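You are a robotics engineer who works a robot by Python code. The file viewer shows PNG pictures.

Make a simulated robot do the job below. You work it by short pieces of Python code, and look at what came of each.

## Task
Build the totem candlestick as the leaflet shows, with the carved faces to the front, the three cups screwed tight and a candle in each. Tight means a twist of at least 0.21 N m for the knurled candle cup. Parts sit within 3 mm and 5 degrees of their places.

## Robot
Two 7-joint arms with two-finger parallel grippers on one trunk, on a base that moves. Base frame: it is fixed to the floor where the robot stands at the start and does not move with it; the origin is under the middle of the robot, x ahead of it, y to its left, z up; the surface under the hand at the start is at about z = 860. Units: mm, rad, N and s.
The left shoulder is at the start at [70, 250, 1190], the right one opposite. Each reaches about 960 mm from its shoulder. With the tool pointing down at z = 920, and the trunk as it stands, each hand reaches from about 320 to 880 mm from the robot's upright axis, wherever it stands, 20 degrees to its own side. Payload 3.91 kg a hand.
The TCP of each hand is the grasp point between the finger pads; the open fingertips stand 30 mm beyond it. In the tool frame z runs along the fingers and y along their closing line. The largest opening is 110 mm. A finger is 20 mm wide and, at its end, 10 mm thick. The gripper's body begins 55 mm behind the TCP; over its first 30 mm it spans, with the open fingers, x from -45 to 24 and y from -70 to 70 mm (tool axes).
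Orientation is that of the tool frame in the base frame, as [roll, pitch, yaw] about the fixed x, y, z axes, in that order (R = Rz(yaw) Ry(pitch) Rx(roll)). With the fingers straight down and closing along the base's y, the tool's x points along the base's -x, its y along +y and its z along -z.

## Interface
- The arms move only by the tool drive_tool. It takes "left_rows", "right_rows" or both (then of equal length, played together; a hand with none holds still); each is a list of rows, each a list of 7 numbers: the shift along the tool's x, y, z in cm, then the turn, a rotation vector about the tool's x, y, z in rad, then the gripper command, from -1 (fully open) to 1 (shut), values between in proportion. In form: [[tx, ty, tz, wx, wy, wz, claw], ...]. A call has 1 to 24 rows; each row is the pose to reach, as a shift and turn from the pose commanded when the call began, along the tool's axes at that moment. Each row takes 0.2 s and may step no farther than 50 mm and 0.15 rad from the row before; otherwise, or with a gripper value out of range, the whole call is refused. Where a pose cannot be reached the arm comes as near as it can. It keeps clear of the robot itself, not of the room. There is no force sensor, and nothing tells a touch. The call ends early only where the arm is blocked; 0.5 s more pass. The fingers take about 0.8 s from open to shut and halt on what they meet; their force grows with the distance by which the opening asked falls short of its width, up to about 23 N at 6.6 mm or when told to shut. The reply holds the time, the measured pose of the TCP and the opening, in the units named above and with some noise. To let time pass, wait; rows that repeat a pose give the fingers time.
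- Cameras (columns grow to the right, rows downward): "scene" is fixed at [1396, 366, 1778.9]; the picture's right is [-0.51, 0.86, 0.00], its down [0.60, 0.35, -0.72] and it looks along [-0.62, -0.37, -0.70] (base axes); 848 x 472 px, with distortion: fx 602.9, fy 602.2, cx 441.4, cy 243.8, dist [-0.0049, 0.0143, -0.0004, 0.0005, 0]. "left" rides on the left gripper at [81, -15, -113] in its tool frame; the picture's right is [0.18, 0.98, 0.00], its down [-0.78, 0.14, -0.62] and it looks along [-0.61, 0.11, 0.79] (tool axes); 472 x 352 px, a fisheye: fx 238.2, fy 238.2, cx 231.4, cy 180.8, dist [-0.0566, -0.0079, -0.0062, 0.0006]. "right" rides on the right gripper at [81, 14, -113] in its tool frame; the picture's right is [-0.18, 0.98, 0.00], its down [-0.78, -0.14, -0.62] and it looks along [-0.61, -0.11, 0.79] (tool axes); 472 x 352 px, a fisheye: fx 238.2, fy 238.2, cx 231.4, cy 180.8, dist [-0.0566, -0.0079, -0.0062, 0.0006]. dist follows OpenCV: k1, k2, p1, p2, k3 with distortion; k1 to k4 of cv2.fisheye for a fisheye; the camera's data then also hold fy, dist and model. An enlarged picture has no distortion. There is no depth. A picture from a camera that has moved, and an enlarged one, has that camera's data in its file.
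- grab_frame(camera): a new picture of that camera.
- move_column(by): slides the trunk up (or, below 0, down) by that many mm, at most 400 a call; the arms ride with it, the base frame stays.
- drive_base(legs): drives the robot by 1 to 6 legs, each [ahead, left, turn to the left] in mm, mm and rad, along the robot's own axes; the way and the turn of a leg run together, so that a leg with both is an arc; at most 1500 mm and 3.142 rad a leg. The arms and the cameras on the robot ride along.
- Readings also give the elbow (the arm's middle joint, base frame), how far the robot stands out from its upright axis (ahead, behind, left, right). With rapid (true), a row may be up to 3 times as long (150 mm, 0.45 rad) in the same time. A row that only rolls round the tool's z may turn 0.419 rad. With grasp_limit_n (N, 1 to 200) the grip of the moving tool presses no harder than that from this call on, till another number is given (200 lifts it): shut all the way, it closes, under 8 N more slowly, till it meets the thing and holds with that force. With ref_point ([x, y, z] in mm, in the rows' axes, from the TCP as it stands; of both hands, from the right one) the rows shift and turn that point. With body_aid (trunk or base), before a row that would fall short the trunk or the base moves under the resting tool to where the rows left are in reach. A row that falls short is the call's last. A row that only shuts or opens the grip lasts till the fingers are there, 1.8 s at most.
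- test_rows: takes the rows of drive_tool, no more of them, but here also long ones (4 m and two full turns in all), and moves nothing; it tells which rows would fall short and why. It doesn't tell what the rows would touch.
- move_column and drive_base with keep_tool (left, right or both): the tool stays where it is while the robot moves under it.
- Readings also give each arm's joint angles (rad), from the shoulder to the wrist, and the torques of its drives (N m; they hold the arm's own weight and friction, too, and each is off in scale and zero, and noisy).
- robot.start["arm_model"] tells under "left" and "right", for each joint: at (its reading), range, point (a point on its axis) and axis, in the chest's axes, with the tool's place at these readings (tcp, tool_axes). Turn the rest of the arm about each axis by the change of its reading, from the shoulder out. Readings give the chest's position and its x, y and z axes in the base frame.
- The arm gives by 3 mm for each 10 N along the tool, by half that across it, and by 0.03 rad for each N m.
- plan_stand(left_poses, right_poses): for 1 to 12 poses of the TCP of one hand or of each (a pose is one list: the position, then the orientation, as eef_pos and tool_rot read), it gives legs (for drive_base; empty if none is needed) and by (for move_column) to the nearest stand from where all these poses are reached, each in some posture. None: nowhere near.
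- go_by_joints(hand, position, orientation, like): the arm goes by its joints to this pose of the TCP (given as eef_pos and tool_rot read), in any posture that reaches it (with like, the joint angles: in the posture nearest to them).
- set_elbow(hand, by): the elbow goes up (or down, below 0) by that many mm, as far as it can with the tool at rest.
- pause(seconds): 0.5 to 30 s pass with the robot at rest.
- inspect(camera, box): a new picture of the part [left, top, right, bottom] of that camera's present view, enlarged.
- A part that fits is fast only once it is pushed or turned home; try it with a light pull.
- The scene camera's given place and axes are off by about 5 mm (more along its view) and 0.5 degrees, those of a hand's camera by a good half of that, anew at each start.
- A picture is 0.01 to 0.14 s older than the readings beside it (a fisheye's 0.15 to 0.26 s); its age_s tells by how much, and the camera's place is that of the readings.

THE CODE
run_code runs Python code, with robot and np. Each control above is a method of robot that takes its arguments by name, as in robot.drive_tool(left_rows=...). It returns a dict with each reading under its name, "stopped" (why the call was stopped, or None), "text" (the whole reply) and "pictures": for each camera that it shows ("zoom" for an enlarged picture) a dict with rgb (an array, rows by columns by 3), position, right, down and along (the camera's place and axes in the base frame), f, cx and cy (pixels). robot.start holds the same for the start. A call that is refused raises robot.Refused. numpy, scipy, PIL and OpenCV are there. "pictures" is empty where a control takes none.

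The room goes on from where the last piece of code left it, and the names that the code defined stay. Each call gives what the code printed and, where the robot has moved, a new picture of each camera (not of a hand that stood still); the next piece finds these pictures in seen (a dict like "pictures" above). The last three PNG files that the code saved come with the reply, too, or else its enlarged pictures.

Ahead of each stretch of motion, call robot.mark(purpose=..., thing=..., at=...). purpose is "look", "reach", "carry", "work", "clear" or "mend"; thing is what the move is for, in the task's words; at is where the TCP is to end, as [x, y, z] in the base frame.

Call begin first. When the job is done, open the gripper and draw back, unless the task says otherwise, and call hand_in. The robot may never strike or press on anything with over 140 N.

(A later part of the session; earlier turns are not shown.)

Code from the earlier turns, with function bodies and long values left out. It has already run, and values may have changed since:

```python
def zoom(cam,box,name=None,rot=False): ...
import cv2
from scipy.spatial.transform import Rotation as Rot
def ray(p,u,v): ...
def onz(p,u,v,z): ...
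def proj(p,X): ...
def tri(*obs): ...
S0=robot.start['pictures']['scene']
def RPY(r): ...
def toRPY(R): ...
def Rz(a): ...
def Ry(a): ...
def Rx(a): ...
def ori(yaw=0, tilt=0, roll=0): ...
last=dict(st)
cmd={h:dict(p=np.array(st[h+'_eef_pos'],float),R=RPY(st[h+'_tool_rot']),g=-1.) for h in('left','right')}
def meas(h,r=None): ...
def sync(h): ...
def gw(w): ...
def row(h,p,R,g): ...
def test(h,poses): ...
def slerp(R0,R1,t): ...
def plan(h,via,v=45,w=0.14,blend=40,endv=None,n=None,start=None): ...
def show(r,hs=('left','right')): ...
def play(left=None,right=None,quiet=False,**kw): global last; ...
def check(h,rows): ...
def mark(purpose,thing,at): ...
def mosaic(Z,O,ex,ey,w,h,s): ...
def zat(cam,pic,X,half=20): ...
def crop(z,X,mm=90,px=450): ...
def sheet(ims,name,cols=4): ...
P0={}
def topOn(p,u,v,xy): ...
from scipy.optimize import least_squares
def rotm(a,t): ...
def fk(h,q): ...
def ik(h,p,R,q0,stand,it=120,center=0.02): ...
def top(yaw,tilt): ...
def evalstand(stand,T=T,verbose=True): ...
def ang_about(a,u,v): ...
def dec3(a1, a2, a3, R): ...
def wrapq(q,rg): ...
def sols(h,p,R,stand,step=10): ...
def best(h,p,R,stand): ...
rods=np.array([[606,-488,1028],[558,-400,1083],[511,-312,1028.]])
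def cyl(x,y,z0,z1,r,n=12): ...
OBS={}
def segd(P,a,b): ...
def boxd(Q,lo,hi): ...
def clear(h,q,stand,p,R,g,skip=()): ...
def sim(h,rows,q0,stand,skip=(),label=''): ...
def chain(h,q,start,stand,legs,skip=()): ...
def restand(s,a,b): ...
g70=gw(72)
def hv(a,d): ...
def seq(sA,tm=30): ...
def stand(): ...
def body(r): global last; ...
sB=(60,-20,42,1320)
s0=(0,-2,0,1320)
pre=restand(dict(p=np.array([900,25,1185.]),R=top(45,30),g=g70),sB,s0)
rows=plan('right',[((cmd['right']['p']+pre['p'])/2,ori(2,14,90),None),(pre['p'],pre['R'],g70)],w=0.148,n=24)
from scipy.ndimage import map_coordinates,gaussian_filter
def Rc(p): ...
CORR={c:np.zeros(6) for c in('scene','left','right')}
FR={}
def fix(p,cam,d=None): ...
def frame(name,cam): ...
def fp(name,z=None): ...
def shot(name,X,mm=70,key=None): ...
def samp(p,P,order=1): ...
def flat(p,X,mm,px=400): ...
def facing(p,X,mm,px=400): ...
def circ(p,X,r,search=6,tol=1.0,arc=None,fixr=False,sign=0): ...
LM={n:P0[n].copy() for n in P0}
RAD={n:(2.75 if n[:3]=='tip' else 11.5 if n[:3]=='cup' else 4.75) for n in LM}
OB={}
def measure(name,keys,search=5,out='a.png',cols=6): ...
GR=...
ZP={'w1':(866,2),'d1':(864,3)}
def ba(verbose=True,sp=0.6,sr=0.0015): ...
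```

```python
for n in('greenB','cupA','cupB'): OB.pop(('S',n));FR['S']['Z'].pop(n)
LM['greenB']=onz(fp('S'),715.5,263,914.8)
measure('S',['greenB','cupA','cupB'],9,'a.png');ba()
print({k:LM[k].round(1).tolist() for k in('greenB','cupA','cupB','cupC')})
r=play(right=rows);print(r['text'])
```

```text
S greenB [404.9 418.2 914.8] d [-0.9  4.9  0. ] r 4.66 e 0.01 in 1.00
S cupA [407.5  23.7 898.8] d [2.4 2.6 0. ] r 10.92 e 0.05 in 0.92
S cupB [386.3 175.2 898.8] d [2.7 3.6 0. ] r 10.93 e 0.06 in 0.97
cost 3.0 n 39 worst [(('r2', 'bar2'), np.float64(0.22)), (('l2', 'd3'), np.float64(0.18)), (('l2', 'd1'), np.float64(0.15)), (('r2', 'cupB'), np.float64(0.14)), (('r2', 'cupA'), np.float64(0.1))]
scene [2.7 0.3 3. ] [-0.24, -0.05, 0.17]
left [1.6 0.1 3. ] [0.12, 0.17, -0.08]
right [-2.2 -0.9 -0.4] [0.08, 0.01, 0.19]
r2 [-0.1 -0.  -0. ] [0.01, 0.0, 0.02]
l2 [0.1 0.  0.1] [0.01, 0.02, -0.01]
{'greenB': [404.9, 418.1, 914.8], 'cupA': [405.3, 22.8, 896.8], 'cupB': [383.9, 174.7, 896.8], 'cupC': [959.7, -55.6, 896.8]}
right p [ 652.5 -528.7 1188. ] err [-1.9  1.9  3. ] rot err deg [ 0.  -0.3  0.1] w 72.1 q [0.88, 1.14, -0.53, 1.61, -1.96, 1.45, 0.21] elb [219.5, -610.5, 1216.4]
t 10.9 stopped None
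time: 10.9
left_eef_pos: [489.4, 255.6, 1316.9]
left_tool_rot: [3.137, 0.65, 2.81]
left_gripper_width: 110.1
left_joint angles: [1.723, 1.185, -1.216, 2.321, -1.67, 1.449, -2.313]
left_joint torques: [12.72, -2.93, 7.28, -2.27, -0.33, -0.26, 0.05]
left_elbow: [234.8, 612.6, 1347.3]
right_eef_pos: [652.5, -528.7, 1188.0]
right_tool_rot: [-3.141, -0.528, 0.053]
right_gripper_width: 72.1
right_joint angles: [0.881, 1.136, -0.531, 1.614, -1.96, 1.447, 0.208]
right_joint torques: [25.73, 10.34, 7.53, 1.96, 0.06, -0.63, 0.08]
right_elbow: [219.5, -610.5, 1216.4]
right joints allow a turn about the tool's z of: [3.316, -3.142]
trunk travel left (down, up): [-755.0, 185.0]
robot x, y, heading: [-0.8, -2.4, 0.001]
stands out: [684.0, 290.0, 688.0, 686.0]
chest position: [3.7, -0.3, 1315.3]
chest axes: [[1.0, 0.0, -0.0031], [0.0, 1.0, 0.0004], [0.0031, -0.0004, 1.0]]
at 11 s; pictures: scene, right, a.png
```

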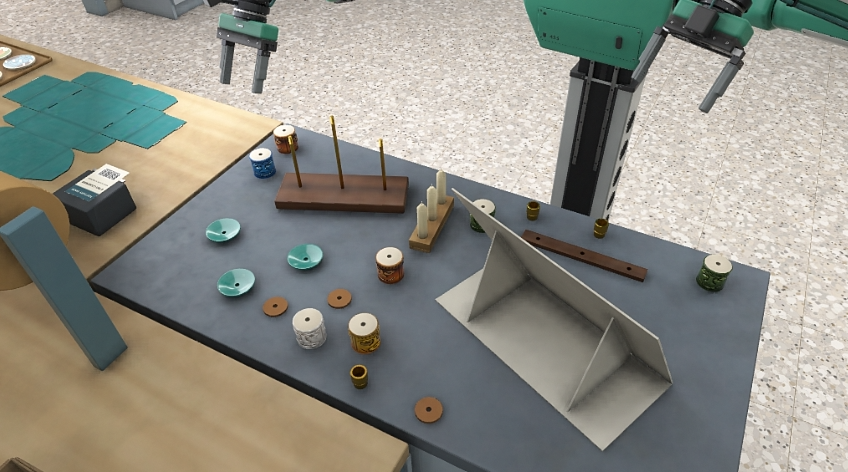

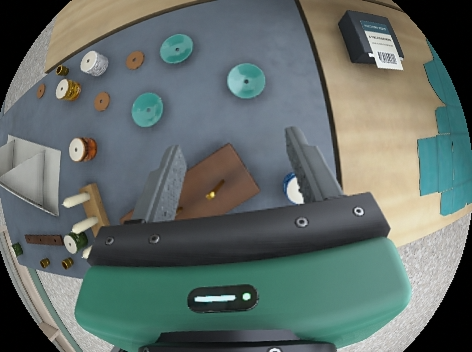

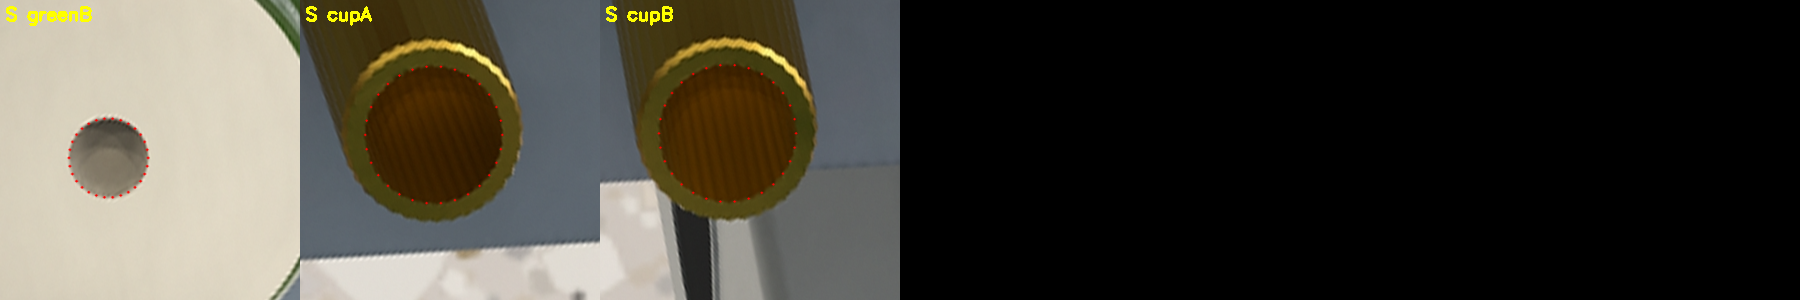

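```python
frame('r3','right')
measure('r3',['d1','d2','d3','w1','w2','w3','white','yellow','brownB','cupC','tipR','greenA','cupA','cupB','bar0','bar1'],4,'a.png',8)
ba();print({k:v.round(1).tolist() for k,v in LM.items()})
```

```text
r3 d1 [ 801.5 -543.3  864.9] d [ 1.6 -0.3  0. ] r 4.65 e 0.02 in 1.00
r3 d2 [ 774.3 -333.3  864.9] d [1.8 0.2 0. ] r 4.66 e 0.02 in 1.00
r3 d3 [ 902.1 -406.5  864.9] d [ 2.  -0.1  0. ] r 4.66 e 0.02 in 1.00
r3 w1 [ 905.8 -301.4  866.2] d [ 1.9 -0.1  0. ] r 4.66 e 0.02 in 1.00
r3 w2 [ 825.5 -205.3  866.1] d [1.8 0.2 0. ] r 4.66 e 0.02 in 1.00
r3 w3 [947.7  76.2 866.1] d [2.4 0.1 0. ] r 4.64 e 0.02 in 1.00
r3 white [ 926.9 -192.8  914.8] d [2.3 0.5 0. ] r 4.67 e 0.02 in 1.00
r3 yellow [884.5 -98.9 914.8] d [2.3 0.7 0. ] r 4.65 e 0.02 in 1.00
r3 brownB [ 717.5 -154.4  914.8] d [1.8 0.8 0. ] r 4.66 e 0.02 in 1.00
r3 cupC [962.3 -54.9 896.8] d [2.5 0.7 0. ] r 10.94 e 0.05 in 0.98
r3 tipR [ 613.8 -483.4 1027.9] d [ 4.1 -3.9  0. ] r 2.64 e 0.09 in 0.63
r3 greenA [487.4 -62.5 914.8] d [1.6 0.9 0. ] r 4.66 e 0.03 in 1.00
r3 cupA [407.2  23.8 896.8] d [1.9 1.  0. ] r 10.91 e 0.04 in 0.94
r3 cupB [386.2 175.4 896.8] d [2.3 0.7 0. ] r 10.92 e 0.04 in 0.97
r3 bar0 [474.5  66.9 869.8] d [1.9 0.6 0. ] r 4.73 e 0.04 in 0.99
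r3 bar1 [468.7 166.3 869.8] d [2.1 0.4 0. ] r 4.71 e 0.06 in 0.89
cost 67.5 n 55 worst [(('r3', 'tipR'), np.float64(3.67)), (('r3', 'cupB'), np.float64(0.51)), (('r3', 'brownB'), np.float64(0.48)), (('r3', 'd2'), np.float64(0.39)), (('r3', 'bar1'), np.float64(0.38))]
scene [4.4 1.8 2.5] [-0.18, -0.14, 0.11]
left [1.9 0.9 3. ] [0.17, 0.22, -0.1]
right [-2.7  0.2 -0.5] [0.1, 0.07, 0.13]
r2 [-0.1 -0.2  0.4] [0.02, -0.03, 0.02]
l2 [0.1 0.  0.1] [0.02, 0.02, -0.01]
r3 [-0.   0.2 -0.4] [-0.01, 0.04, -0.01]
{'blue': [586.5, -619.5, 914.8], 'brownA': [478.6, -638.9, 914.8], 'brownB': [716.2, -154.9, 914.8], 'white': [925.5, -192.6, 914.8], 'yellow': [882.9, -98.9, 914.8], 'greenA': [486.1, -63.6, 914.9], 'greenB': [404.6, 417.8, 914.8], 'd1': [800.9, -543.2, 864.6], 'd2': [773.2, -333.4, 864.7], 'd3': [901.1, -406.1, 864.7], 'w1': [904.8, -300.9, 865.9], 'w2': [824.2, -205.2, 865.9], 'w3': [945.6, 76.7, 865.9], 'cupA': [405.5, 22.5, 896.9], 'cupB': [384.0, 174.3, 896.9], 'cupC': [960.4, -54.7, 896.9], 'bar0': [472.6, 66.0, 869.8], 'bar1': [466.6, 165.6, 869.8], 'bar2': [460.3, 265.1, 869.7], 'tipR': [610.7, -479.9, 1027.8], 'tipM': [564.9, -391.3, 1082.8], 'tipL': [519.2, -302.6, 1027.8]}
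at 11 s; pictures: none, as the robot has not moved
```

```python
import itertools
_cnt=itertools.count()
_sheet=sheet
def sheet(ims,name=None,cols=4): _sheet(ims,'p%03d.png'%next(_cnt),min(cols,len(ims)))
OB.pop(('r3','tipR'));ba()
measure('r3',['tipR'],1)
def unwrap(p,C,top=None,r=27.,H=55,s=6,a0=0,a1=360):
    an=np.radians(np.arange(a0,a1,0.4));zs=(top or C[2])-np.arange(0,H,1/2.2/1.0*0.45)
    A,Z=np.meshgrid(an,zs);P=np.stack([C[0]+r*np.cos(A),C[1]+r*np.sin(A),Z],-1)
    im=samp(p,P).copy();v=p['position']-C;vis=(np.cos(A)*v[0]+np.sin(A)*v[1])>r+0.12*np.hypot(v[0],v[1])
    im[~vis]=0;return im
for n in GR['tot']:
    z=shot('S',LM[n]-[0,0,27],100,n+'_full');p=fp('S',z)
    C,r,e,sh,im=circ(p,LM[n],24.5,1,tol=2);print(n,C-LM[n],round(r,2),round(e,2))
ims=[]
for n in GR['tot']:
    im=unwrap(fp('S',FR['S']['Z'][n+'_full']),LM[n],a0=-100,a1=160)
    for a in range(-90,160,10):
        x=int((a+100)/0.4);cv2.line(im,(x,0),(x,8),(255,255,0),1)
        if a%30==0: cv2.putText(im,str(a),(x-10,22),0,0.45,(255,255,0),1)
    cv2.putText(im,n,(3,260),0,0.6,(255,255,255),1);ims.append(im)
sheet(ims,cols=3)
```

```text
cost 4.4 n 54 worst [(('r2', 'bar2'), np.float64(0.2)), (('r2', 'cupB'), np.float64(0.2)), (('l2', 'w1'), np.float64(0.13)), (('l2', 'd1'), np.float64(0.13)), (('r2', 'bar1'), np.float64(0.13))]
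scene [2.1 0.4 3.7] [-0.24, -0.05, 0.2]
left [1.5 0.1 4.6] [0.15, 0.14, -0.11]
right [-1.8 -0.4  0.3] [0.06, -0.02, 0.17]
r2 [-0.1  0.1 -0.3] [0.03, 0.0, 0.05]
l2 [0.1 0.  0.1] [0.01, 0.01, -0.01]
r3 [ 0.  -0.1  0.3] [-0.03, -0.01, -0.04]
r3 tipR [ 610.  -479.2 1028.1] d [-0.2  0.1  0. ] r 2.95 e 0.01 in 0.99
blue [ 0. -0.  0.] 25.39 0.03
brownA [0. 0. 0.] 25.4 0.04
brownB [-0. -0.  0.] 25.37 0.03
white [-0.3 -0.3  0. ] 25.69 0.09
yellow [-0. -0.  0.] 25.38 0.02
greenA [ 0. -0.  0.] 25.39 0.02
greenB [-0.  -0.1  0. ] 25.4 0.03
at 11 s; pictures: p000.png, p001.png
```

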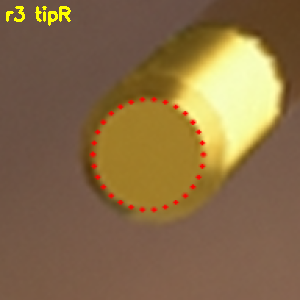

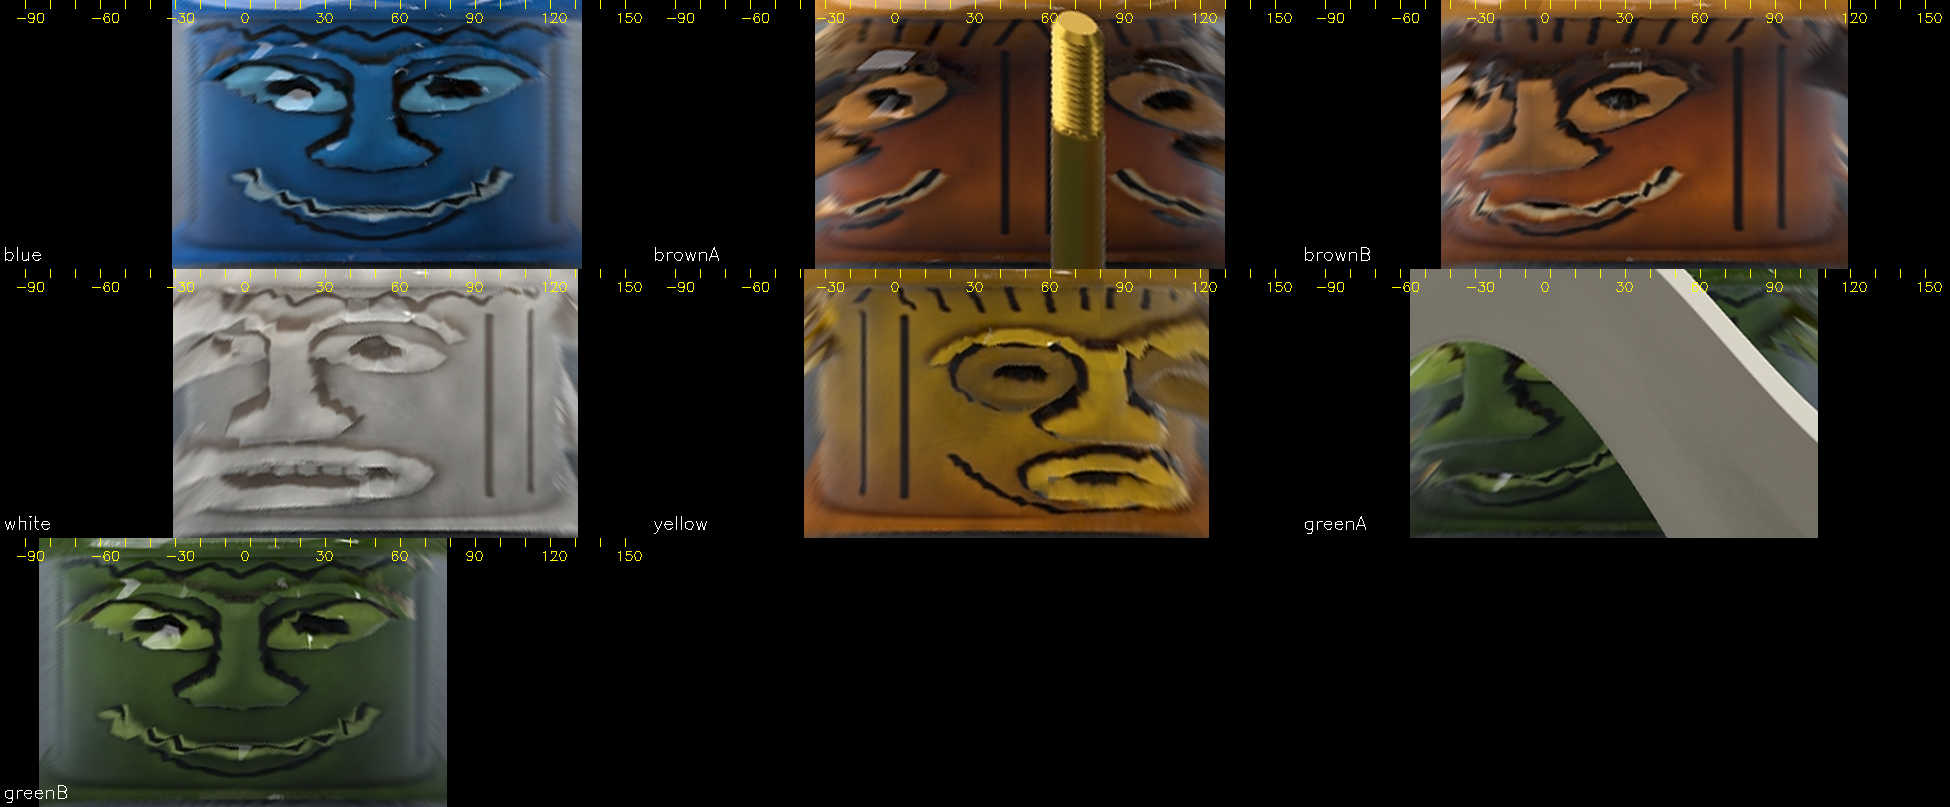

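```python
ba(False)
FACE=dict(blue=49.2,brownA=-39,brownB=-6.2,white=14.5,yellow=83,greenA=-22,greenB=-4)
def updobs():
    global rods
    rods=np.array([LM['tip'+k] for k in 'RML'])
    for i,n in enumerate('RML'): OBS['rod'+n]=cyl(*rods[i,:2],888,rods[i,2],4,6)
updobs()
for n in GR['tot']: OBS[n]=cyl(*LM[n][:2],860,915,29,24)
for n in GR['cup']: OBS[n]=cyl(*LM[n][:2],860,897,15)
for n in GR['d']: OBS[n]=cyl(*LM[n][:2],868,876,38,30)
def leg_to(x,y,th):
    x0,y0,t0,_=stand();dt=np.radians(th-t0);k=np.sinc(dt/2/np.pi)
    v=Rz(-t0-np.degrees(dt)/2)@[x-x0,y-y0,0]/k;return [float(v[0]),float(v[1]),float(dt)]
lg=leg_to(60,-20,42);print(lg)
body(robot.drive_base(legs=[lg]))
```

```text
[51.5792874903849, -39.112494886426994, 0.7320382858376184]
time: 13.2
left_eef_pos: [250.2, 501.4, 1317.3]
left_tool_rot: [3.139, 0.65, -2.735]
left_gripper_width: 110.1
left_joint angles: [1.723, 1.185, -1.216, 2.321, -1.67, 1.449, -2.313]
left_joint torques: [11.54, -2.17, 6.78, -2.13, -0.37, -0.3, 0.1]
left_elbow: [-180.6, 593.1, 1350.2]
right_eef_pos: [900.8, 32.3, 1187.0]
right_tool_rot: [3.141, -0.525, 0.794]
right_gripper_width: 72.1
right_joint angles: [0.881, 1.138, -0.531, 1.613, -1.958, 1.447, 0.206]
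right_joint torques: [24.44, 10.43, 7.54, 2.31, 0.06, -0.8, -0.01]
right_elbow: [633.5, -319.7, 1214.6]
trunk travel left (down, up): [-751.0, 189.0]
robot x, y, heading: [62.5, -21.2, 0.741]
stands out: [685.0, 290.0, 689.0, 686.0]
chest position: [64.7, -15.4, 1315.6]
chest axes: [[0.7385, 0.6742, -0.0038], [-0.6742, 0.7385, 0.0001], [0.0029, 0.0025, 1.0]]
at 13 s; pictures: scene, right, left
```

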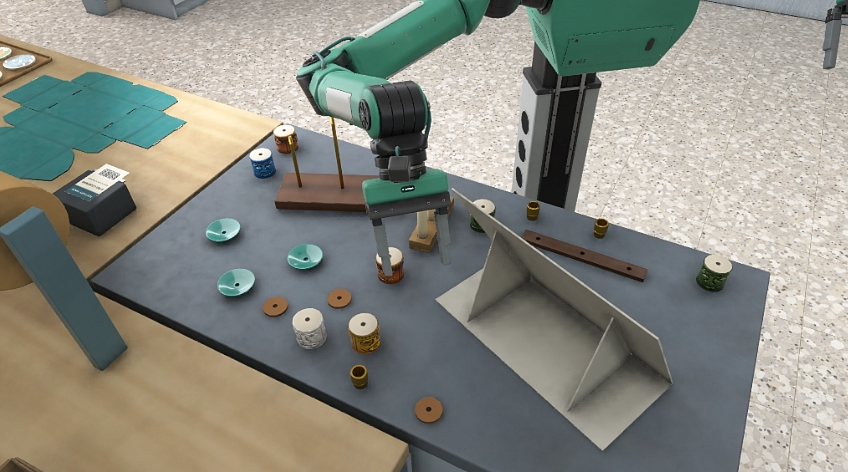

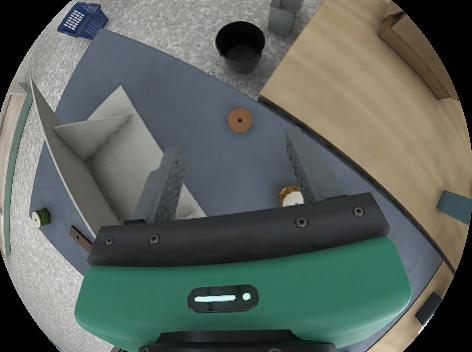

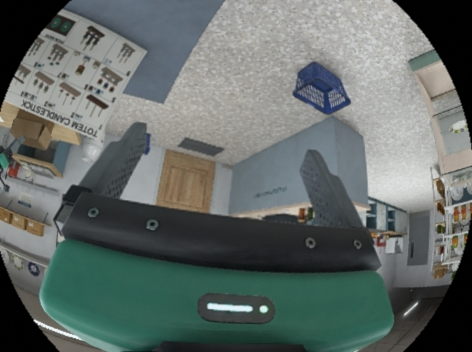

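```python
frame('r4','right');measure('r4',['w3','greenB'],3,None)
W=LM['w3'];Rg=top(45,30)
hover=np.array([W[0],W[1],915])-hv(45,7.5)
rows=plan('right',[(hover+[-8,-12,90],Rg),(hover,Rg)])
print(check('right',rows));sim('right',rows,last['right_joint angles'],stand())
mark('reach','washer',hover-[0,0,23])
r=play(right=rows)
```

```text
r4 w3 [946.3  74.8 866.4] d [ 0.6 -0.5  0. ] r 4.34 e 0.14 in 0.55
r4 greenB [404.8 421.  915.1] d [-1.4  3.7  0. ] r 4.00 e 0.10 in 0.68
every row is in reach
 rows 8 err 0.0 margin (0.6, 6) q [0.66, 0.87, -0.66, 1.21, -2.14, 0.98, 0.06] elb [ 614. -259. 1117.] [(54.1, 'fore', 'leaflet'), (58.4, 'body', 'cupC'), (70.0, 'upper', 'rodM')]
right p [941.1  69.8 916.2] err [ 0.7 -0.2  1.2] rot err deg [ 0.2  0.1 -0. ] w 72.1 q [0.66, 0.89, -0.66, 1.23, -2.13, 0.97, 0.07] elb [615.7, -265.1, 1117.8]
t 15.7 stopped None
at 16 s; pictures: scene, right, 162_zoom.png, 163_zoom.png
```

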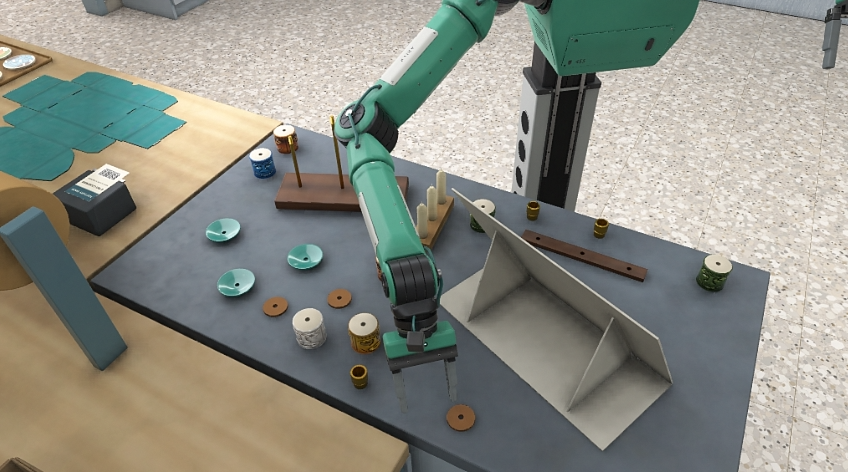

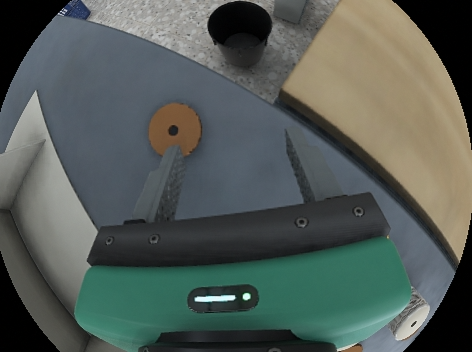

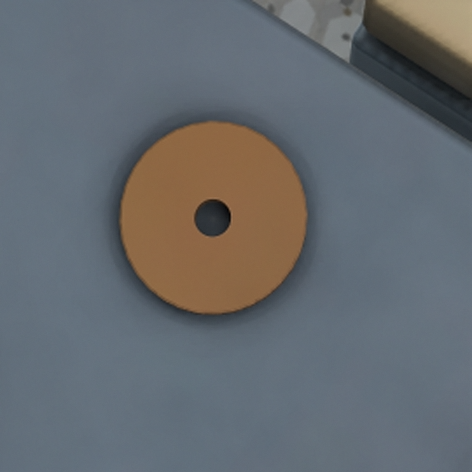

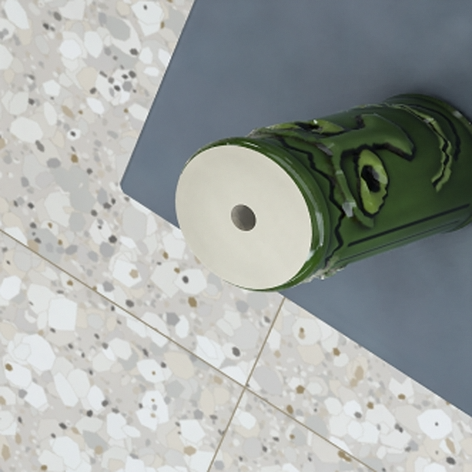

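```python
OB.pop(('r4','w3'));OB.pop(('r4','greenB'))
STO={0:np.zeros(3),1:np.zeros(3)};STP={0:np.zeros(3),1:np.array([62.5,-21.2,0])};cur_st=1
for f in FR: FR[f]['st']=0
FR['r4']['st']=1
def stT(s,o=None):
    o=STO[s] if o is None else o;D=Rz(np.degrees(o[2]));return D,STP[s]-D@STP[s]+[o[0],o[1],0]
def frame(name,cam):
    FR[name]=dict(cam=cam,pic=robot.grab_frame(camera=cam)['pictures'][cam],d=np.zeros(6),Z={},st=0 if cam=='scene' else cur_st,last=last);return FR[name]
def fp(name,z=None):
    F=FR[name];p=dict(z or F['pic']);D,t=stT(F['st'])
    for k in('right','down','along'): p[k]=D@F['pic'][k]
    p['position']=D@F['pic']['position']+t
    return fix(p,F['cam'],F['d'])
def meas(h,r=None,s=None):
    r=r or last;D,t=stT(cur_st if s is None else s)
    return D@np.array(r[h+'_eef_pos'],float)+t,D@RPY(r[h+'_tool_rot'])
def ba(verbose=True,sp=0.6,sr=0.0015,nf=None):
    fr=[f for f in FR if FR[f]['cam']!='scene' and any(k[0]==f for k in OB)];lm=[n for n in LM if any(k[1]==n for k in OB)];cams=list(CORR);sts=[s for s in STO if s]
    x0=np.r_[np.concatenate([CORR[c] for c in cams]),np.concatenate([FR[f]['d'] for f in fr]),np.concatenate([LM[n] for n in lm]),np.concatenate([STO[s] for s in sts])]
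    obs=list(OB.items());fs=sorted(set(k[0] for k,_ in obs));RC={f:Rc(FR[f]['pic']) for f in fs};L0_={n:LM[n].copy() for n in lm}
    fi=np.array([fs.index(k[0]) for k,_ in obs]);li=np.array([lm.index(k[1]) for k,_ in obs]);dd=np.array([d for _,d in obs]);sc=np.array([FR[k[0]]['cam']=='scene' for k,_ in obs])
    def un(x):
        C={c:x[6*i:6*i+6] for i,c in enumerate(cams)};o=18;D={f:x[o+6*i:o+6*i+6] for i,f in enumerate(fr)};o+=6*len(fr)
        L={n:x[o+3*i:o+3*i+3] for i,n in enumerate(lm)};o+=3*len(lm);S={s:x[o+3*i:o+3*i+3] for i,s in enumerate(sts)};S[0]=np.zeros(3)
        return C,D,L,S
    def res(x,split=False):
        C,D,L,S=un(x);cs=np.array([C[FR[f]['cam']]+D.get(f,0) for f in fs]);dR=Rot.from_rotvec(cs[:,3:]).as_matrix();TT={s:stT(s,S[s]) for s in S}
        Ps=np.array([TT[FR[f]['st']][0]@(FR[f]['pic']['position']+RC[f]@cs[i,:3])+TT[FR[f]['st']][1] for i,f in enumerate(fs)])
        Rs=np.array([TT[FR[f]['st']][0]@RC[f]@dR[i] for i,f in enumerate(fs)])
        v=np.einsum('nji,nj->ni',Rs[fi],np.array([L[n] for n in lm])[li]-Ps[fi]);l=np.linalg.norm(v,axis=1);e=v-dd*l[:,None]
        if split: return np.linalg.norm(e,axis=1)
        r=(e/np.where(sc,0.1,0.04+0.0002*l)[:,None]).ravel();r=r/np.sqrt(np.sqrt(1+(r/3)**2))
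        pr=[C['scene']/np.array([5,5,8,.009,.009,.009]),C['left']/np.array([3,3,4,.005,.005,.005]),C['right']/np.array([3,3,4,.005,.005,.005])]
        pr+=[D[f]/np.array([sp]*3+[sr]*3)/FR[f].get('loose',1) for f in fr]+[(L[n]-L0_[n])/200 for n in lm]+[S[s]/np.array([8,8,.012]) for s in sts]
        for g in GR.values():
            g=[n for n in g if n in L]
            if len(g)>1: z=np.array([L[n][2] for n in g]);pr.append((z-z.mean())/0.1)
        pr+=[[(L[n][2]-z)/s] for n,(z,s) in ZP.items() if n in L]
        pr.append((L['tipR'][:2]+L['tipL'][:2]-2*L['tipM'][:2])/0.05)
        pr.append([(np.linalg.norm(L['tipR']-L['tipL'])-np.linalg.norm(L['bar0']-L['bar2']))/0.1])
        return np.r_[r,np.concatenate(pr)]
    old=stT(cur_st)
    s=least_squares(res,x0,x_scale=np.r_[np.tile([1,1,1,.002,.002,.002],3+len(fr)),np.ones(3*len(lm)),np.tile([1,1,.002],len(sts))],max_nfev=12)
    C,D,L,S=un(s.x);CORR.update(C);LM.update({n:L[n].copy() for n in L});STO.update(S)
    new=stT(cur_st)
    for h in cmd:
        cmd[h]['p']=new[0]@old[0].T@(cmd[h]['p']-old[1])+new[1];cmd[h]['R']=new[0]@old[0].T@cmd[h]['R']
    for f in fr: FR[f]['d']=D[f]
    mm=res(s.x,True)
    if verbose:
        print('cost %.1f n %d'%(s.cost,len(obs)),'worst',[(obs[i][0],round(float(mm[i]),2)) for i in np.argsort(mm)[::-1][:4]])
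        for c in cams: print(c,C[c][:3],np.degrees(C[c][3:]).round(2).tolist())
        for f in fr[-4:]: print(f,D[f][:3],np.degrees(D[f][3:]).round(2).tolist())
        print('stand',cur_st,STO[cur_st][:2],round(np.degrees(STO[cur_st][2]),2))
def alias(n,new,X):
    LM[new]=np.array(X,float);RAD[new]=RAD[n]
    for g in GR.values():
        if n in g: g.append(new)
frame('S2','scene');frame('r5','right')
alias('w3','w3b',onz(fp('S2'),461,417,866))
measure('S2',['w3b','w1','w2','white','yellow','cupC','d1','d2','d3','blue','brownA','tipR','greenB','bar1'],3,cols=7)
measure('r4',['w3','greenB'],9)
measure('r5',['w3b','white'],10)
```

```text
S2 w3b [930.6 129.3 866. ] d [-0.2 -0.3  0. ] r 4.65 e 0.01 in 1.00
S2 w1 [ 904.1 -301.7  866.4] d [-0. -0.  0.] r 4.64 e 0.01 in 1.00
S2 w2 [ 824.  -205.9  866.4] d [0. 0. 0.] r 4.65 e 0.01 in 1.00
S2 white [ 925.  -193.8  915.1] d [ 0. -0.  0.] r 4.66 e 0.01 in 1.00
S2 yellow [ 882.7 -100.   915.1] d [-0.  0.  0.] r 4.65 e 0.01 in 1.00
S2 cupC [960.1 -56.1 897.2] d [-0. -0.  0.] r 10.92 e 0.06 in 1.00
S2 d1 [ 800.1 -543.   865.3] d [0. 0. 0.] r 4.64 e 0.02 in 1.00
S2 d2 [ 772.9 -333.7  865.4] d [-0. -0.  0.] r 4.65 e 0.01 in 1.00
S2 d3 [ 900.2 -406.6  865.4] d [-0.  0.  0.] r 4.65 e 0.01 in 1.00
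S2 blue [ 585.7 -618.8  915.1] d [ 0. -0.  0.] r 4.64 e 0.02 in 1.00
S2 brownA [ 478.  -637.7  915.1] d [0. 0. 0.] r 4.65 e 0.03 in 1.00
S2 tipR [ 610.1 -479.3 1028.2] d [-0. -0.  0.] r 2.97 e 0.03 in 0.93
S2 greenB [406.2 417.3 915.1] d [-0. -0.  0.] r 4.66 e 0.01 in 1.00
S2 bar1 [467.6 165.3 870.1] d [-0. -0.  0.] r 4.80 e 0.03 in 1.00
r4 w3 [946.1  83.5 866.4] d [0.4 8.2 0. ] r 4.64 e 0.02 in 1.00
r4 greenB [404.4 422.7 915.1] d [-1.8  5.3  0. ] r 4.65 e 0.02 in 1.00
r5 w3b [932.4 132.4 866. ] d [1.6 2.8 0. ] r 4.61 e 0.00 in 1.00
r5 white [ 926.9 -185.9  915.1] d [1.9 7.8 0. ] r 4.55 e 0.02 in 1.00
at 16 s; pictures: p003.png, p004.png
```

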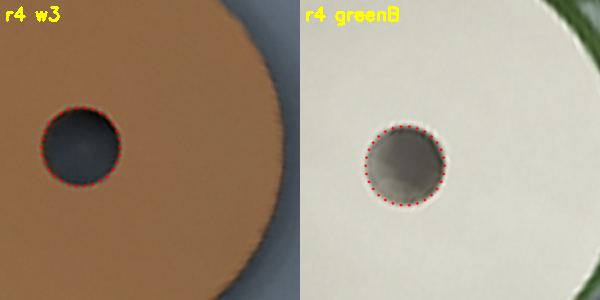

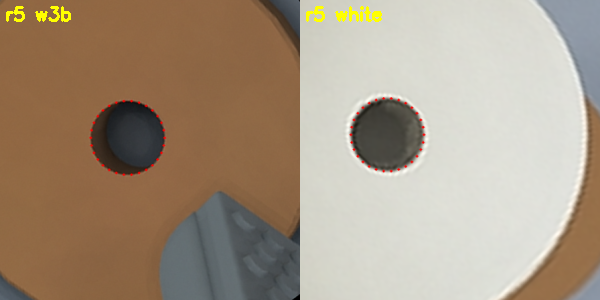

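```python
for k in [k for k in OB if k[0]=='S2' and k[1]!='w3b']: OB.pop(k)
ba();print(LM['w3b'],LM['w3'],LM['w1'])
def toolpose(f):
    """tool pose in the world as the adjusted hand camera gives it"""
    F=FR[f];h=F['cam'];p,R=meas(h,F['last'],F['st']);D,t=stT(F['st']);Rn=D@Rc(F['pic']);pn=D@F['pic']['position']+t
    dR=Rn@Rot.from_rotvec(F['d'][3:]).as_matrix()@Rn.T
    return pn+Rn@F['d'][:3]+dR@(p-pn),dR@R
def overlay(q,p,R,w,col=(255,0,0)):
    im=q['rgb'].copy()
    for s in(1,-1):
        c=np.array([[x,s*(w/2+y),z] for x in(-10,10) for y in(0,10) for z in(0,30)]);uv=proj(q,p+c@R.T)
        for i in range(8):
            for j in range(i):
                if bin(i^j).count('1')==1: cv2.line(im,tuple((uv[i]*16).astype(int).tolist()),tuple((uv[j]*16).astype(int).tolist()),col,1,cv2.LINE_AA,4)
    return im
p,R=toolpose('r5');print(p,meas('right')[0],cmd['right']['p'])
ims=[]
for s in(1,-1):
    X=p+R@[0,s*41,18]
    for f in('S2','r5'):
        q=facing(fp(f,shot(f,X,70)),X,60,480) if f=='S2' else crop(fp(f,shot(f,X,60)),X,60,480)
        ims.append(overlay(q,p,R,72.1))
sheet(ims)
```

```text
cost 18.9 n 60 worst [(('r2', 'cupB'), 0.17), (('r2', 'bar2'), 0.17), (('r2', 'bar1'), 0.13), (('r2', 'bar0'), 0.12)]
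scene [ 2.7  1.2 -1.3] [-0.24, -0.02, 0.22]
left [3.9 0.8 4. ] [0.17, 0.1, -0.14]
right [-1.6 -0.5 -1.5] [0.0, -0.02, 0.2]
l2 [0.2 0.  0.1] [0.02, 0.01, -0.01]
r3 [ 0.1 -0.2  1. ] [0.01, -0.02, -0.05]
r4 [ 1.2  0.5 -0.1] [-0.1, 0.12, 0.16]
r5 [-1.2 -0.4 -0.6] [0.01, -0.09, -0.12]
stand 1 [ 0.  -0.8] -0.16
[932.2 131.5 865.8] [947.1  77.2 865.9] [ 905.2 -301.3  865.9]
[941.   68.  916.9] [941.4  66.5 916.2] [940.7  66.7 915. ]
at 16 s; pictures: p005.png
```

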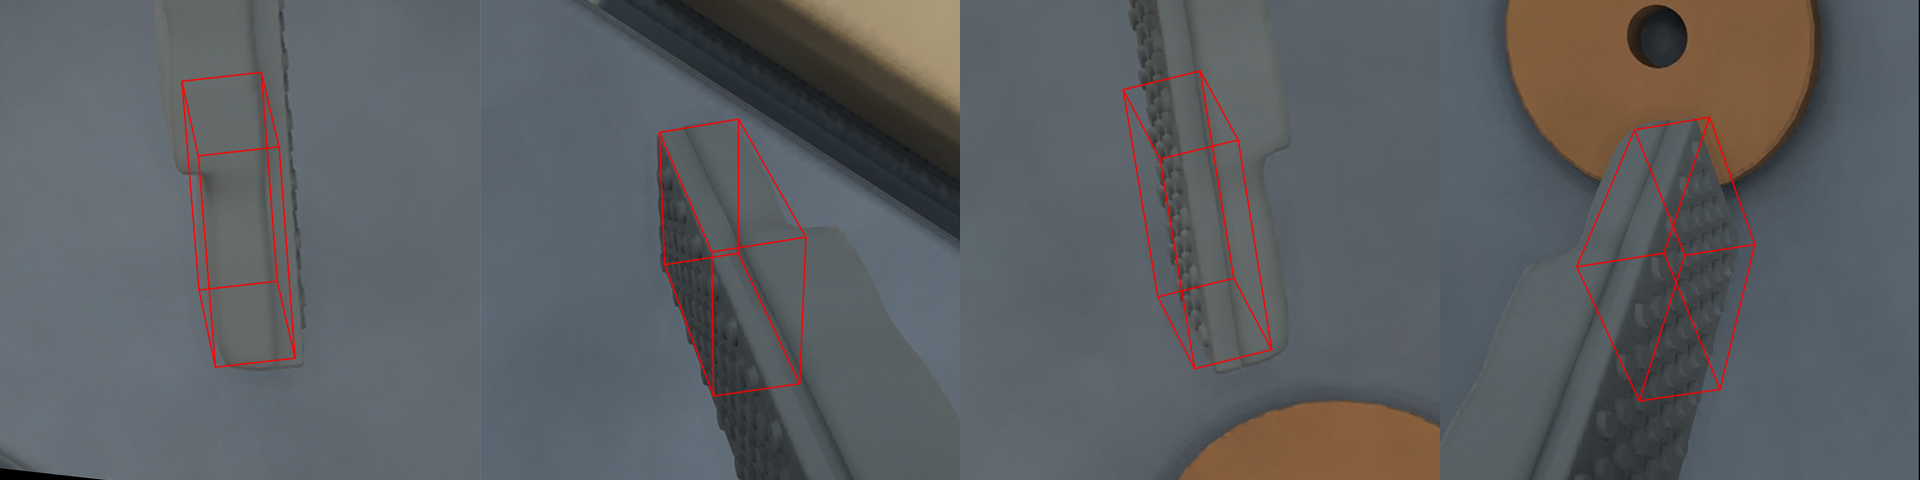

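```python
FR['r4']['loose']=6
frame('r5b','right');print(FR['r5b']['pic']['position'],FR['r5']['pic']['position'],FR['r5b']['pic']['age_s']);FR.pop('r5b')
ba();print(LM['w3b'])
p,R=toolpose('r5');print(p,meas('right')[0],cmd['right']['p'])
ims=[]
for s in(1,-1):
    X=p+R@[0,s*41,18]
    ims.append(overlay(facing(fp('S2',shot('S2',X,70)),X,60,480),p,R,72.1))
z=shot('S2',LM['w3b'],80);q=facing(fp('S2',z),LM['w3b'],60,720);ims.append(q['rgb']);sheet(ims)
for zz in(865.9,865.2,860.7,860):
    C,r,e,sh,im=circ(fp('S2',z),[*LM['w3b'][:2],zz],23.6,1,tol=1,arc=(-30,80));print(zz,C-LM['w3b'],round(r,2),round(e,3))
W=LM['w3b'];Rg=top(55,30);g=np.array([W[0],W[1],891.5])-hv(55,7.5)
rows=plan('right',[(g+[0,0,22],Rg),(g,Rg)],blend=10,v=30)
print(check('right',rows));sim('right',rows,last['right_joint angles'],stand())
```

```text
[ 960.2   69.6 1053.7] [ 960.2   69.6 1053.7] 0.203
cost 8.4 n 60 worst [(('r2', 'cupB'), 0.17), (('r2', 'bar2'), 0.17), (('r2', 'bar1'), 0.13), (('r2', 'bar0'), 0.12)]
scene [ 3.2  0.9 -0.9] [-0.24, -0.05, 0.2]
left [3.7 0.7 3.8] [0.17, 0.12, -0.15]
right [-1.7 -0.6 -1.3] [0.03, -0.02, 0.16]
l2 [0.1 0.  0.1] [0.02, 0.01, -0.01]
r3 [ 0.1 -0.2  0.9] [-0.02, -0.02, -0.04]
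r4 [ 2.4  0.9 -0.8] [-0.18, 0.15, 0.33]
r5 [-0.1  0.1 -0.5] [-0.02, 0.02, -0.0]
stand 1 [-0.6 -1.1] -0.02
[931.8 131.6 865.9]
[940.5  68.3 916.7] [940.6  68.3 916.2] [939.9  68.5 915. ]
865.9 [0.2 0.  0. ] 23.92 0.027
865.2 [-0.2 -0.1 -0.7] 23.94 0.026
860.7 [ 0.2  0.  -5.2] 23.76 0.039
860 [-0.1 -0.2 -5.9] 23.78 0.041
every row is in reach
 rows 4 err 0.0 margin (0.74, 5) q [0.72, 0.76, -0.71, 1.1, -2.09, 0.95, -0.15] elb [ 616. -215. 1105.] [(29.2, 'fore', 'leaflet'), (63.8, 'body', 'cupC'), (72.1, 'fore', 'candle2')]
at 16 s; pictures: scene
```

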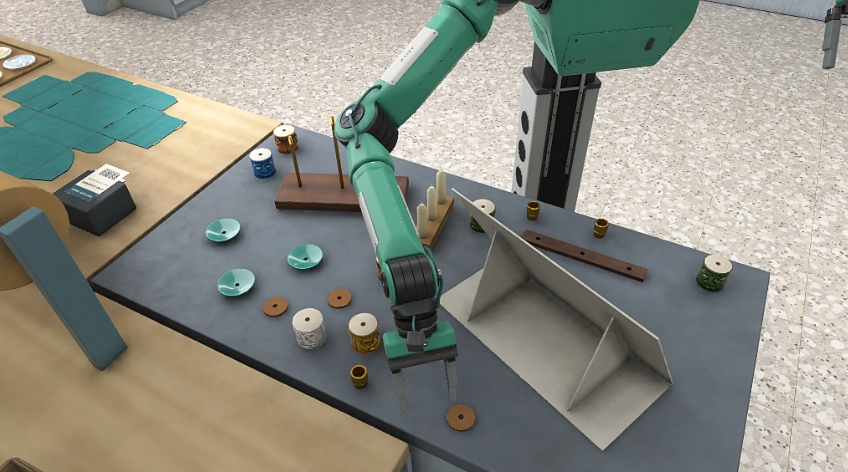

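```python
def adopt(f):
    h=FR[f]['cam'];p,R=toolpose(f);print('adopt',f,'shift',p-cmd[h]['p'],np.degrees(Rot.from_matrix(R@cmd[h]['R'].T).as_rotvec()).round(2).tolist());cmd[h]['p']=p;cmd[h]['R']=R
adopt('r5')
Rg=top(68,30);g=np.array([W[0],W[1],891.8])-hv(68,7.5)
rows=plan('right',[(g+[0,0,22],Rg),(g,Rg,None,15)],blend=8,v=30)
sim('right',rows,last['right_joint angles'],stand())
mark('reach','washer',g)
r=play(right=rows)
frame('r6','right');frame('S3','scene')
measure('r6',['w3b'],4,None)
p,R=meas('right');X=LM['w3b']
q=facing(fp('S3',shot('S3',X,120)),X,110,800);q2=crop(fp('r6',shot('r6',X,120)),X,130,800)
sheet([overlay(q,p,R,72.1),overlay(q2,p,R,72.1)])
```

```text
adopt r5 shift [ 0.7 -0.2  1.7] [0.19, 0.11, 0.0]
 rows 6 err 0.0 margin (0.76, 5) q [0.75, 0.76, -0.7, 1.01, -1.92, 0.98, -0.5] elb [ 620. -208. 1109.] [(37.1, 'fore', 'leaflet'), (62.8, 'body', 'cupC'), (73.2, 'upper', 'rodL')]
right p [928.4 124.6 891. ] err [-0.6 -0.  -0.8] rot err deg [-0.1 -0.2 -0.2] w 72.2 q [0.74, 0.77, -0.71, 1.04, -1.92, 0.98, -0.48] elb [619.8, -212.7, 1109.1]
t 17.2 stopped None
r6 w3b [931.6 129.9 865.9] d [-0.2 -1.7  0. ] r 4.56 e 0.01 in 1.00
at 17 s; pictures: scene, right, p007.png
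```

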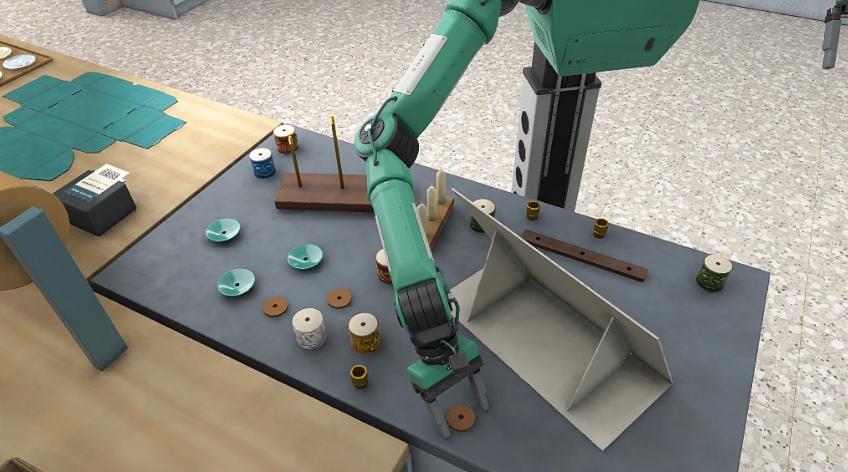

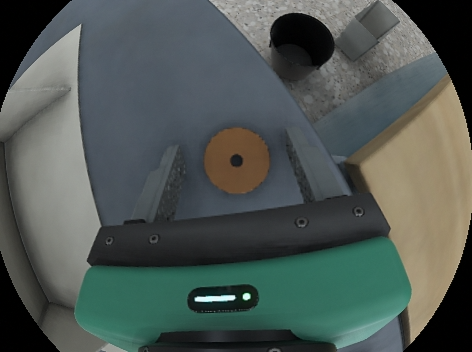

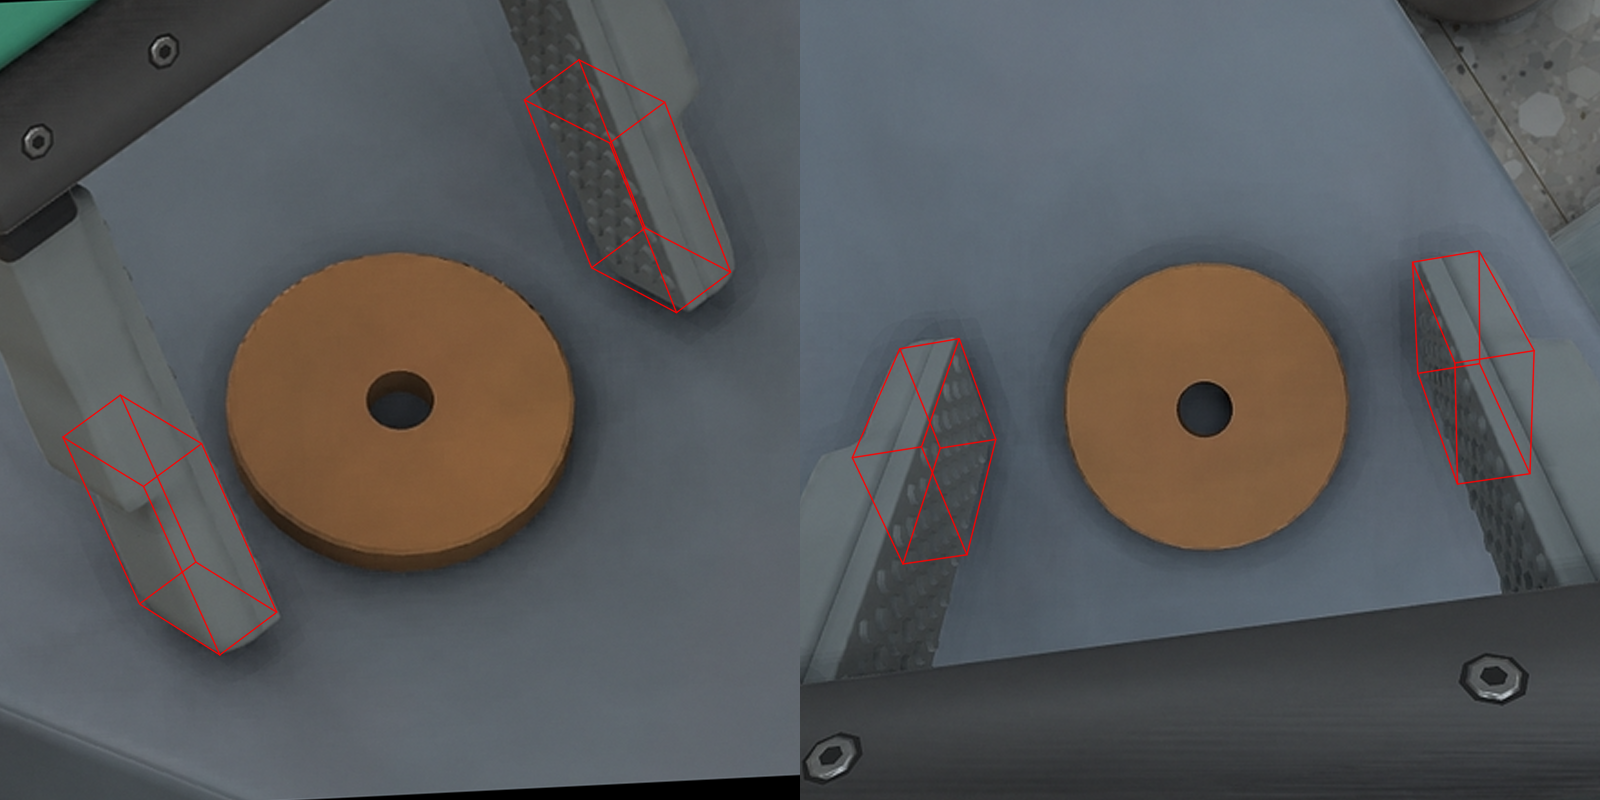

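```python
X=LM['w3b']
z6=shot('r6',X,70);z3=shot('S3',X,70);print(z6['f'],z3['f'])
for nm,p in(('r6',fp('r6',z6)),('S3',fp('S3',z3))):
    for rr in(22.6,23.2,23.9):
        C,r,e,sh,im=circ(p,X-[0,0,.5],rr,3,tol=0.5);print(nm,C-X,round(r,2),round(e,3),round(sh,2))
sheet([flat(fp('r6',z6),X,60,720),flat(fp('S3',z3),X,60,720)])
print(fp('r6')['position'],FR['r6']['pic']['position'])
for nm,p in(('r6',fp('r6',z6)),('r3',fp('r3',FR['r3']['Z']['w2'])),('r4',fp('r4',FR['r4']['Z']['w3']))):
    XX={'r6':X,'r3':LM['w2'],'r4':LM['w3']}[nm]
    C,r,e,sh,im=circ(p,XX-[0,0,.5],23.5,3,tol=1.2);print(nm,round(r,2),round(e,3),p['f'])
```

```text
1050.9 7150.2
r6 [-0.2 -1.7 -0.5] 23.34 0.027 0.85
r6 [-0.2 -1.7 -0.5] 23.34 0.028 0.85
r6 [-0.2 -1.7 -0.5] 23.34 0.028 0.86
S3 [ 0.2  0.6 -0.5] 23.39 0.072 0.8
S3 [ 0.2 -0.1 -0.5] 23.84 0.03 0.86
S3 [ 0.2 -0.  -0.5] 23.88 0.033 0.87
[ 945.8  133.4 1029.9] [ 947.2  133.4 1028.5]
r6 23.34 0.028 1050.9
r3 23.82 0.054 1760.8
r4 23.86 0.043 1760.8
at 17 s; pictures: p008.png
```

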